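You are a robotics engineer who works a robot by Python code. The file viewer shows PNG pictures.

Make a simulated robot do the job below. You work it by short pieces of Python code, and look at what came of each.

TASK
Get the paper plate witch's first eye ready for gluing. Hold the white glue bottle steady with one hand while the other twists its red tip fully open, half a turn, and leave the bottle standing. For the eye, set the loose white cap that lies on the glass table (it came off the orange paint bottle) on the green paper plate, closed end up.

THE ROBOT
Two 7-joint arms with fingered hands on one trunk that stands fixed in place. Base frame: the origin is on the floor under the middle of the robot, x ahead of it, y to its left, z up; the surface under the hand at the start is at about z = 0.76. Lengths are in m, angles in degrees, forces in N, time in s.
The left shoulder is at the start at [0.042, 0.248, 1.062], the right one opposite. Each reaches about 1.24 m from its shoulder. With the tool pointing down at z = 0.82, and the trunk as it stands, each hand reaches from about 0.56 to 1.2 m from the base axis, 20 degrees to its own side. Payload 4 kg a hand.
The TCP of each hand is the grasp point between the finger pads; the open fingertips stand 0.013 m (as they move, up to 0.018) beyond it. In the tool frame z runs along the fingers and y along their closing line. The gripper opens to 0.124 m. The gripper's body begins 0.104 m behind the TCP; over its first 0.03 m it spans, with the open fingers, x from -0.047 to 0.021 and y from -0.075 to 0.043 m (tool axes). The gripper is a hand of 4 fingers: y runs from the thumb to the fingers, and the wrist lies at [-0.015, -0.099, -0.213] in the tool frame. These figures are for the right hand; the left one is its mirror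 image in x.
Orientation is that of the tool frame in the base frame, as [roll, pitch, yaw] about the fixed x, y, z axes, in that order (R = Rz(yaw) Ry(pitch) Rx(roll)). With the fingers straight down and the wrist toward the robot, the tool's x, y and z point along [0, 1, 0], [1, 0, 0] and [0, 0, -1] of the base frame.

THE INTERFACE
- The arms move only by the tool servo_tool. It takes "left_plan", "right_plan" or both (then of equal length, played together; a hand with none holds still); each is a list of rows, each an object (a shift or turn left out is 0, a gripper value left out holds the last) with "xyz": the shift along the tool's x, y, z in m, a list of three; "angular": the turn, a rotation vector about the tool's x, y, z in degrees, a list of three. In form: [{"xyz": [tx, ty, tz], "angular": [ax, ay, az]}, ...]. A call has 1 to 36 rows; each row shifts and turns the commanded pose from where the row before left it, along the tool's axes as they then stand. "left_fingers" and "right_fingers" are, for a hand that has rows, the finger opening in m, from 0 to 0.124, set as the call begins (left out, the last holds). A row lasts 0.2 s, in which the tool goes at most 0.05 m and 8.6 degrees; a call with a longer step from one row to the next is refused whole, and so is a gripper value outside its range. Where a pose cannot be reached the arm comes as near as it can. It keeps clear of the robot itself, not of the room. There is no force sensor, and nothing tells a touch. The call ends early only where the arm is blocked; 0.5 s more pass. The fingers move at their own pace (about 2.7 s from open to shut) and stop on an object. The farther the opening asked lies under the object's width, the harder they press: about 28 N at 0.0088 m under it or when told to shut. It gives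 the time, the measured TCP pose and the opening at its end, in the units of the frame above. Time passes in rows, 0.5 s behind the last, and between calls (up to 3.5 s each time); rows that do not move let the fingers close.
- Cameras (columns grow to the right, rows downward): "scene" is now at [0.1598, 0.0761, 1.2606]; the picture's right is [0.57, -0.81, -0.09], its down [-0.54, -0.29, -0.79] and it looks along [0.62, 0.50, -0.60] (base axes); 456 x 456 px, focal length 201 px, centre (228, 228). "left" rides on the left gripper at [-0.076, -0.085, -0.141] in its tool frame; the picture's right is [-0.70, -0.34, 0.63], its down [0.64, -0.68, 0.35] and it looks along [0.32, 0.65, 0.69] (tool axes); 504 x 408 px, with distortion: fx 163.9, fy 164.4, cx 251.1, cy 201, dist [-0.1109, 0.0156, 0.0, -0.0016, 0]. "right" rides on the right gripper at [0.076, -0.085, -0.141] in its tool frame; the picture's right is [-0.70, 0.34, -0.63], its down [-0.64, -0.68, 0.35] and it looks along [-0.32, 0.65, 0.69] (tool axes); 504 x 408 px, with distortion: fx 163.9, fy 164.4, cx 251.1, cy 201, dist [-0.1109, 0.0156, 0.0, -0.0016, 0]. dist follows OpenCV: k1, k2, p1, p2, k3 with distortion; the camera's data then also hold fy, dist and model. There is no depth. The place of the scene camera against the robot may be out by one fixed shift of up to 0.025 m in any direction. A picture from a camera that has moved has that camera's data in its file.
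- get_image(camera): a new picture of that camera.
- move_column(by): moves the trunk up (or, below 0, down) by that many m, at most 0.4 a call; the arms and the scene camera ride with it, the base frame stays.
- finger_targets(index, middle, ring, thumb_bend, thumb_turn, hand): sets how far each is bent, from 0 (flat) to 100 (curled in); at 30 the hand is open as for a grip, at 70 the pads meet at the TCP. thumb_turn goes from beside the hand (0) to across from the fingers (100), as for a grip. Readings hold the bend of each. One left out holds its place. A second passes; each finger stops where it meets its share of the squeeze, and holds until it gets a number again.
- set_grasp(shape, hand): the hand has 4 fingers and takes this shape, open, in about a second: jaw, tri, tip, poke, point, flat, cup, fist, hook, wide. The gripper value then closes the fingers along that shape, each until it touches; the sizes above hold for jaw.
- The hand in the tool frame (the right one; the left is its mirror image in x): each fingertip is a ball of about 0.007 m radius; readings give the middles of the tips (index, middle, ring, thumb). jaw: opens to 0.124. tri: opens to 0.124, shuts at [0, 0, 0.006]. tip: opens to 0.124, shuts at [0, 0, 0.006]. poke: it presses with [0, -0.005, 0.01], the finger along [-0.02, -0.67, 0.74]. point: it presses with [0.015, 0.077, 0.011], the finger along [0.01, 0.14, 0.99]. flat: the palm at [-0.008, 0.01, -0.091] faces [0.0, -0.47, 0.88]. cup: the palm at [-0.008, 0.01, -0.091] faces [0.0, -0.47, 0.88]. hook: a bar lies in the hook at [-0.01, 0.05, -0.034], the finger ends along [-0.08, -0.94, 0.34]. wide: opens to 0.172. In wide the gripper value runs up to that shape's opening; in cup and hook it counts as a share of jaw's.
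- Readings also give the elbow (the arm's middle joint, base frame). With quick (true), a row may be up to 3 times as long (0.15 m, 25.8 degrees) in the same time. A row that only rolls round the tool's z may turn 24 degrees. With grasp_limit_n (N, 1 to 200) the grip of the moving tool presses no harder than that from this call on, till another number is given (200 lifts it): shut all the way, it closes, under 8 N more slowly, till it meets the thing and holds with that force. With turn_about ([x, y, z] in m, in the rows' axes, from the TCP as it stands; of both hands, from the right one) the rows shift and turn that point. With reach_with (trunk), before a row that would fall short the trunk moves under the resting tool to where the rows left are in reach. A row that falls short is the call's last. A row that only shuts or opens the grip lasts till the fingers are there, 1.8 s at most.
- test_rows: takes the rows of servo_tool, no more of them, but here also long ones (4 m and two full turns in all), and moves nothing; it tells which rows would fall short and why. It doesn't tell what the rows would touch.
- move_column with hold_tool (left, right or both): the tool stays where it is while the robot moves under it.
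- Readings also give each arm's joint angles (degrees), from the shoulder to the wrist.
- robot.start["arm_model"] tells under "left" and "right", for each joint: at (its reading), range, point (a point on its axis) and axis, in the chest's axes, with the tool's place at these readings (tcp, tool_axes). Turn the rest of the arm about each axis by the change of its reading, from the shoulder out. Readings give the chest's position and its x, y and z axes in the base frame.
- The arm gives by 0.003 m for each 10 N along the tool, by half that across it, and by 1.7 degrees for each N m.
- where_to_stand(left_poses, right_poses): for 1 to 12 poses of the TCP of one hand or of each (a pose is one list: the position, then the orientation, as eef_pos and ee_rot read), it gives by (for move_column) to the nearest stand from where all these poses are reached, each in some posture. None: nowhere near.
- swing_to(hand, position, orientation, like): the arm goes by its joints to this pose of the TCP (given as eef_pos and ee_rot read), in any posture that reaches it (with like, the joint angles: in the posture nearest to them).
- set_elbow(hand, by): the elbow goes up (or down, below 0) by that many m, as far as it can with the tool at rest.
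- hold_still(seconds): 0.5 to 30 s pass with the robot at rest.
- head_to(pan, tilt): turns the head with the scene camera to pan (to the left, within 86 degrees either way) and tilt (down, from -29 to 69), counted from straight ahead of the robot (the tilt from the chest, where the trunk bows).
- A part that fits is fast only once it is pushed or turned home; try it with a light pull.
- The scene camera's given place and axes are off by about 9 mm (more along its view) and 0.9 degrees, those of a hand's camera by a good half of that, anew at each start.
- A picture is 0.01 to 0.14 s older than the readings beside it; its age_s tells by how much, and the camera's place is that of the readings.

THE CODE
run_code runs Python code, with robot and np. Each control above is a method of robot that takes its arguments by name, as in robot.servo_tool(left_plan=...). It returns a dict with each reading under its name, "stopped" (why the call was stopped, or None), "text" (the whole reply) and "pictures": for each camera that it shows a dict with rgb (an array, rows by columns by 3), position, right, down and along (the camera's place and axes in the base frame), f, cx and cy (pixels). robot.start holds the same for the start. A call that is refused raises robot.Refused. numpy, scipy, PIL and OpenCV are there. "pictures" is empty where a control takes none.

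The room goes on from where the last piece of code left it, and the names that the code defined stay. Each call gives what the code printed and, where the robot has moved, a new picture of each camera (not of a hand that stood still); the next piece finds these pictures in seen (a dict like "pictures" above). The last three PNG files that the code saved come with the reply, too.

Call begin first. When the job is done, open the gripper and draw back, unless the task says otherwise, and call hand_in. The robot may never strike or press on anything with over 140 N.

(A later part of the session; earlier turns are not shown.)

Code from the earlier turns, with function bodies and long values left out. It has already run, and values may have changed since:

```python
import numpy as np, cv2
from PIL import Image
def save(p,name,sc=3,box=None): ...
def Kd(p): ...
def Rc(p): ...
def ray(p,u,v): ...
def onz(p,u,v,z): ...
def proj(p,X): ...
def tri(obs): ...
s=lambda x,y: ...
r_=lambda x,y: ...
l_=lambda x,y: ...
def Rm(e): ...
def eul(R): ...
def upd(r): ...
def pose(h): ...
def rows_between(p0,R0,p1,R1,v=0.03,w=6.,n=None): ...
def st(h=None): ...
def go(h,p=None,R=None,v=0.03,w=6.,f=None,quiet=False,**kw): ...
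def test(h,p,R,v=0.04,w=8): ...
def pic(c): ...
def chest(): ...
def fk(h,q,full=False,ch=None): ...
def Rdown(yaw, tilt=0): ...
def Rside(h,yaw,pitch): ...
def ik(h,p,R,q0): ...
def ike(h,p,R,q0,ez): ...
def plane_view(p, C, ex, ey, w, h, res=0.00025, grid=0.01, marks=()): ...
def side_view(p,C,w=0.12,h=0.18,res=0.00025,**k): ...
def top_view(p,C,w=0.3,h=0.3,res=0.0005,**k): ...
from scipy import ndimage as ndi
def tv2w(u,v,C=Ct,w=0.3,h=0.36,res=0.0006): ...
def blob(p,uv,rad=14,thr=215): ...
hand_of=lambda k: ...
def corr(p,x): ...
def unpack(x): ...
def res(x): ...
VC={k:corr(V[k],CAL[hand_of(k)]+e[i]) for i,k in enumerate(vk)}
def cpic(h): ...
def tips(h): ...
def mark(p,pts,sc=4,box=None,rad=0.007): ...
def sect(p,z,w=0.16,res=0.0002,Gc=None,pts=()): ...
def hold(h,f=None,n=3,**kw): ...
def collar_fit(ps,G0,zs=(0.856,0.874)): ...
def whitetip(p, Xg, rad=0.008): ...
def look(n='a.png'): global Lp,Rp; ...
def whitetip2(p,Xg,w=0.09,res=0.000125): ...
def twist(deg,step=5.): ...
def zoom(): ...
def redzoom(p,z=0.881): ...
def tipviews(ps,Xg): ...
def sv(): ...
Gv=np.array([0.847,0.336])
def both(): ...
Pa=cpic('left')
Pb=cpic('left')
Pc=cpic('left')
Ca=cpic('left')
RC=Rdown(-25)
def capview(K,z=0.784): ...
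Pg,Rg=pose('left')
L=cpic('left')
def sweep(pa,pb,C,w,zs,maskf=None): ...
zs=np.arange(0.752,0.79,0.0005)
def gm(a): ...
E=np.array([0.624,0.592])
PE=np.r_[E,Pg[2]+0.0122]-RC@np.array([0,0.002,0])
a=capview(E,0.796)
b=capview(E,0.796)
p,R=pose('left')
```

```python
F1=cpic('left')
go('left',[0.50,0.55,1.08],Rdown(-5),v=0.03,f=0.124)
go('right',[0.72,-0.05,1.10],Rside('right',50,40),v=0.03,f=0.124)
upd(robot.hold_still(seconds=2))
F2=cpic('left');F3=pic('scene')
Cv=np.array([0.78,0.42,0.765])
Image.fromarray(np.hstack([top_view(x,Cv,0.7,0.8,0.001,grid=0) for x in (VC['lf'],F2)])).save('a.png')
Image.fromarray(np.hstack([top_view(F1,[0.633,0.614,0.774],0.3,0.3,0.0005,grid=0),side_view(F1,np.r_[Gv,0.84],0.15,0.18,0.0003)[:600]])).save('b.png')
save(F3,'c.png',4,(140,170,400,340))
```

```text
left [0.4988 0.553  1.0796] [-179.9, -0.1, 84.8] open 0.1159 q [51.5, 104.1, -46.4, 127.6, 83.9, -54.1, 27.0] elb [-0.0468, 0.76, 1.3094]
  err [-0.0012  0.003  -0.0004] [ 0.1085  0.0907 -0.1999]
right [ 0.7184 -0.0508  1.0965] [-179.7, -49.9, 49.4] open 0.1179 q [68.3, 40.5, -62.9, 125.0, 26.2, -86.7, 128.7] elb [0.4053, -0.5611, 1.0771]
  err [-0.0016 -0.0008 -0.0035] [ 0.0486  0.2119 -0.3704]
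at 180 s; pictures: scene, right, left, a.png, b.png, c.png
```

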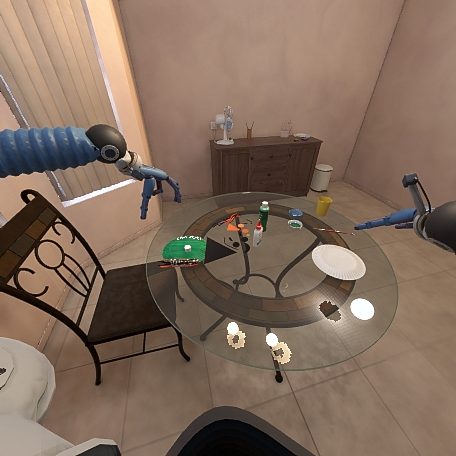

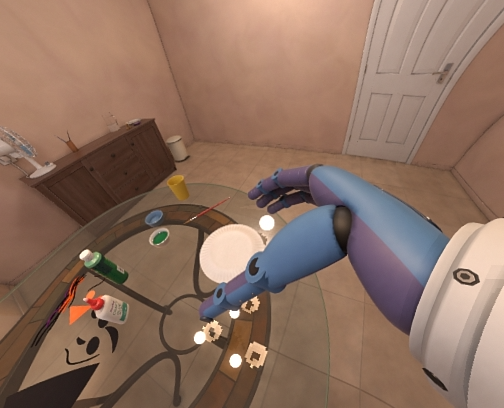

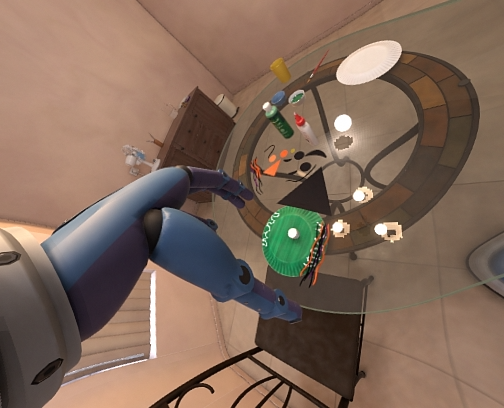

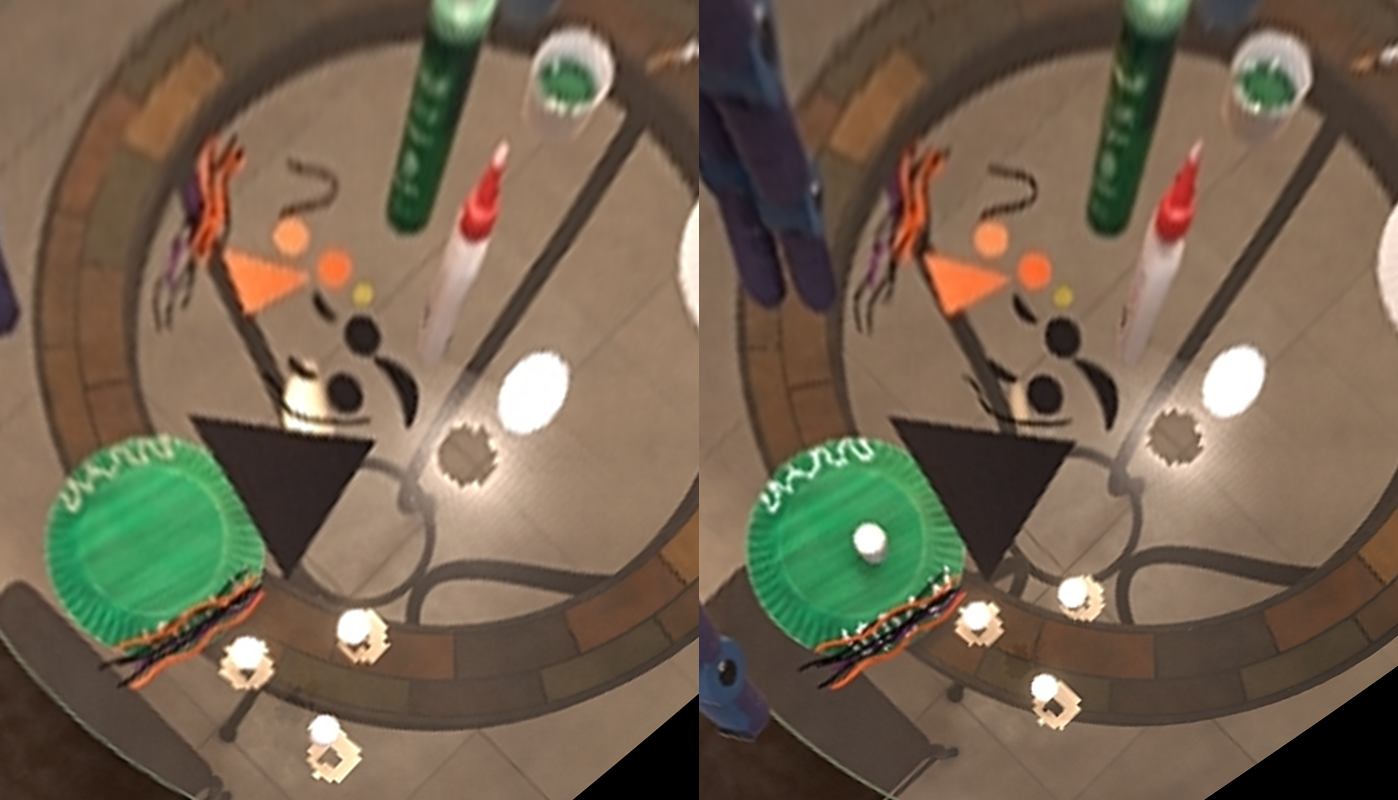

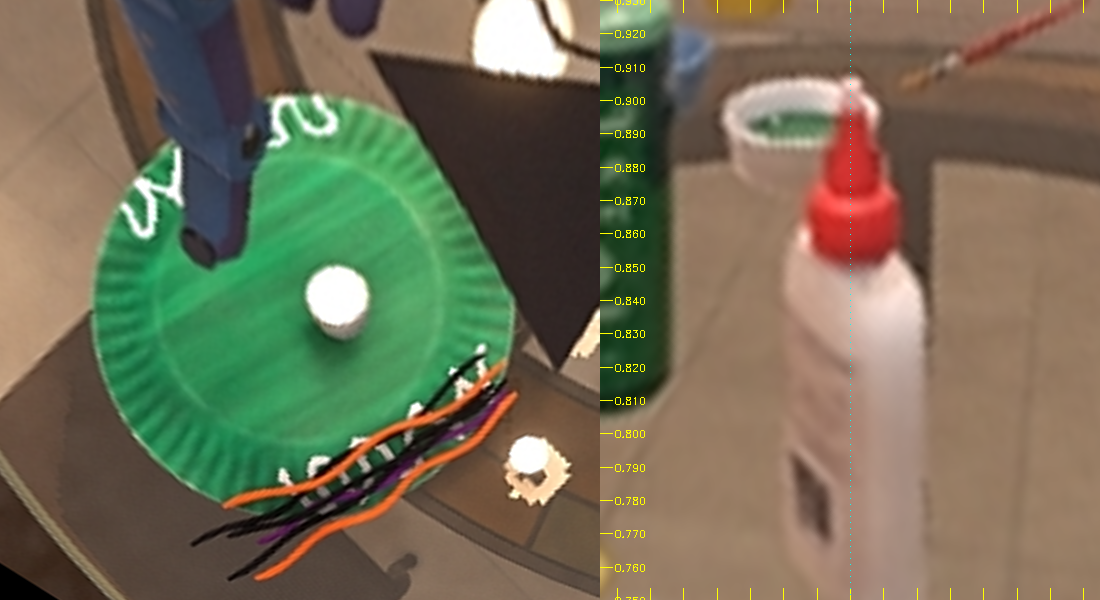

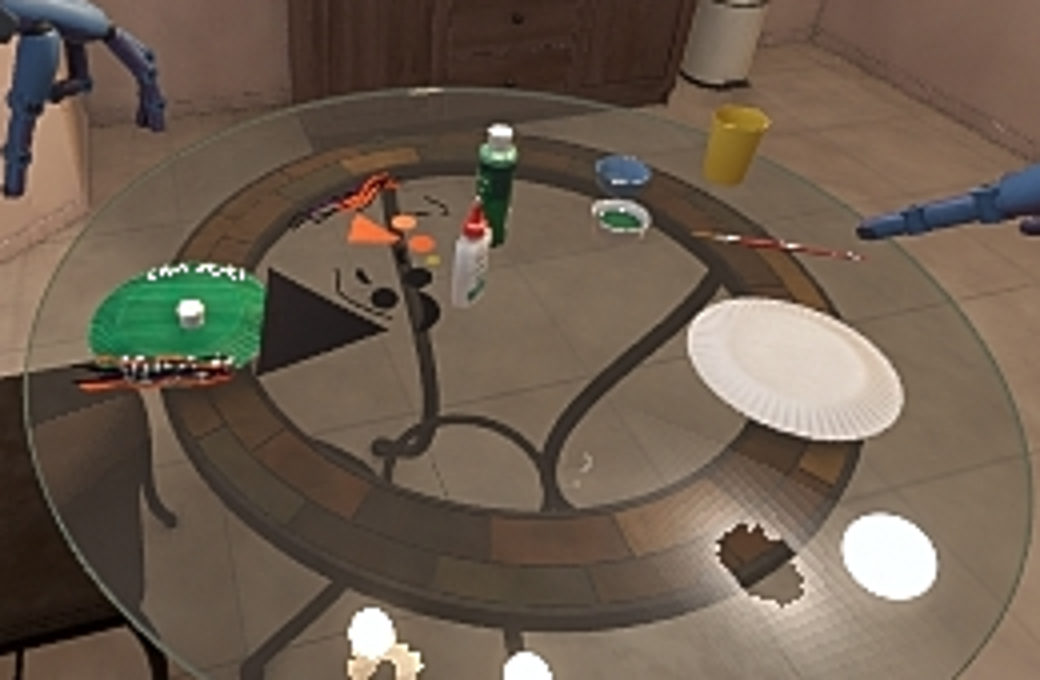

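Request:
hand_in()

```text
Handed in.
```

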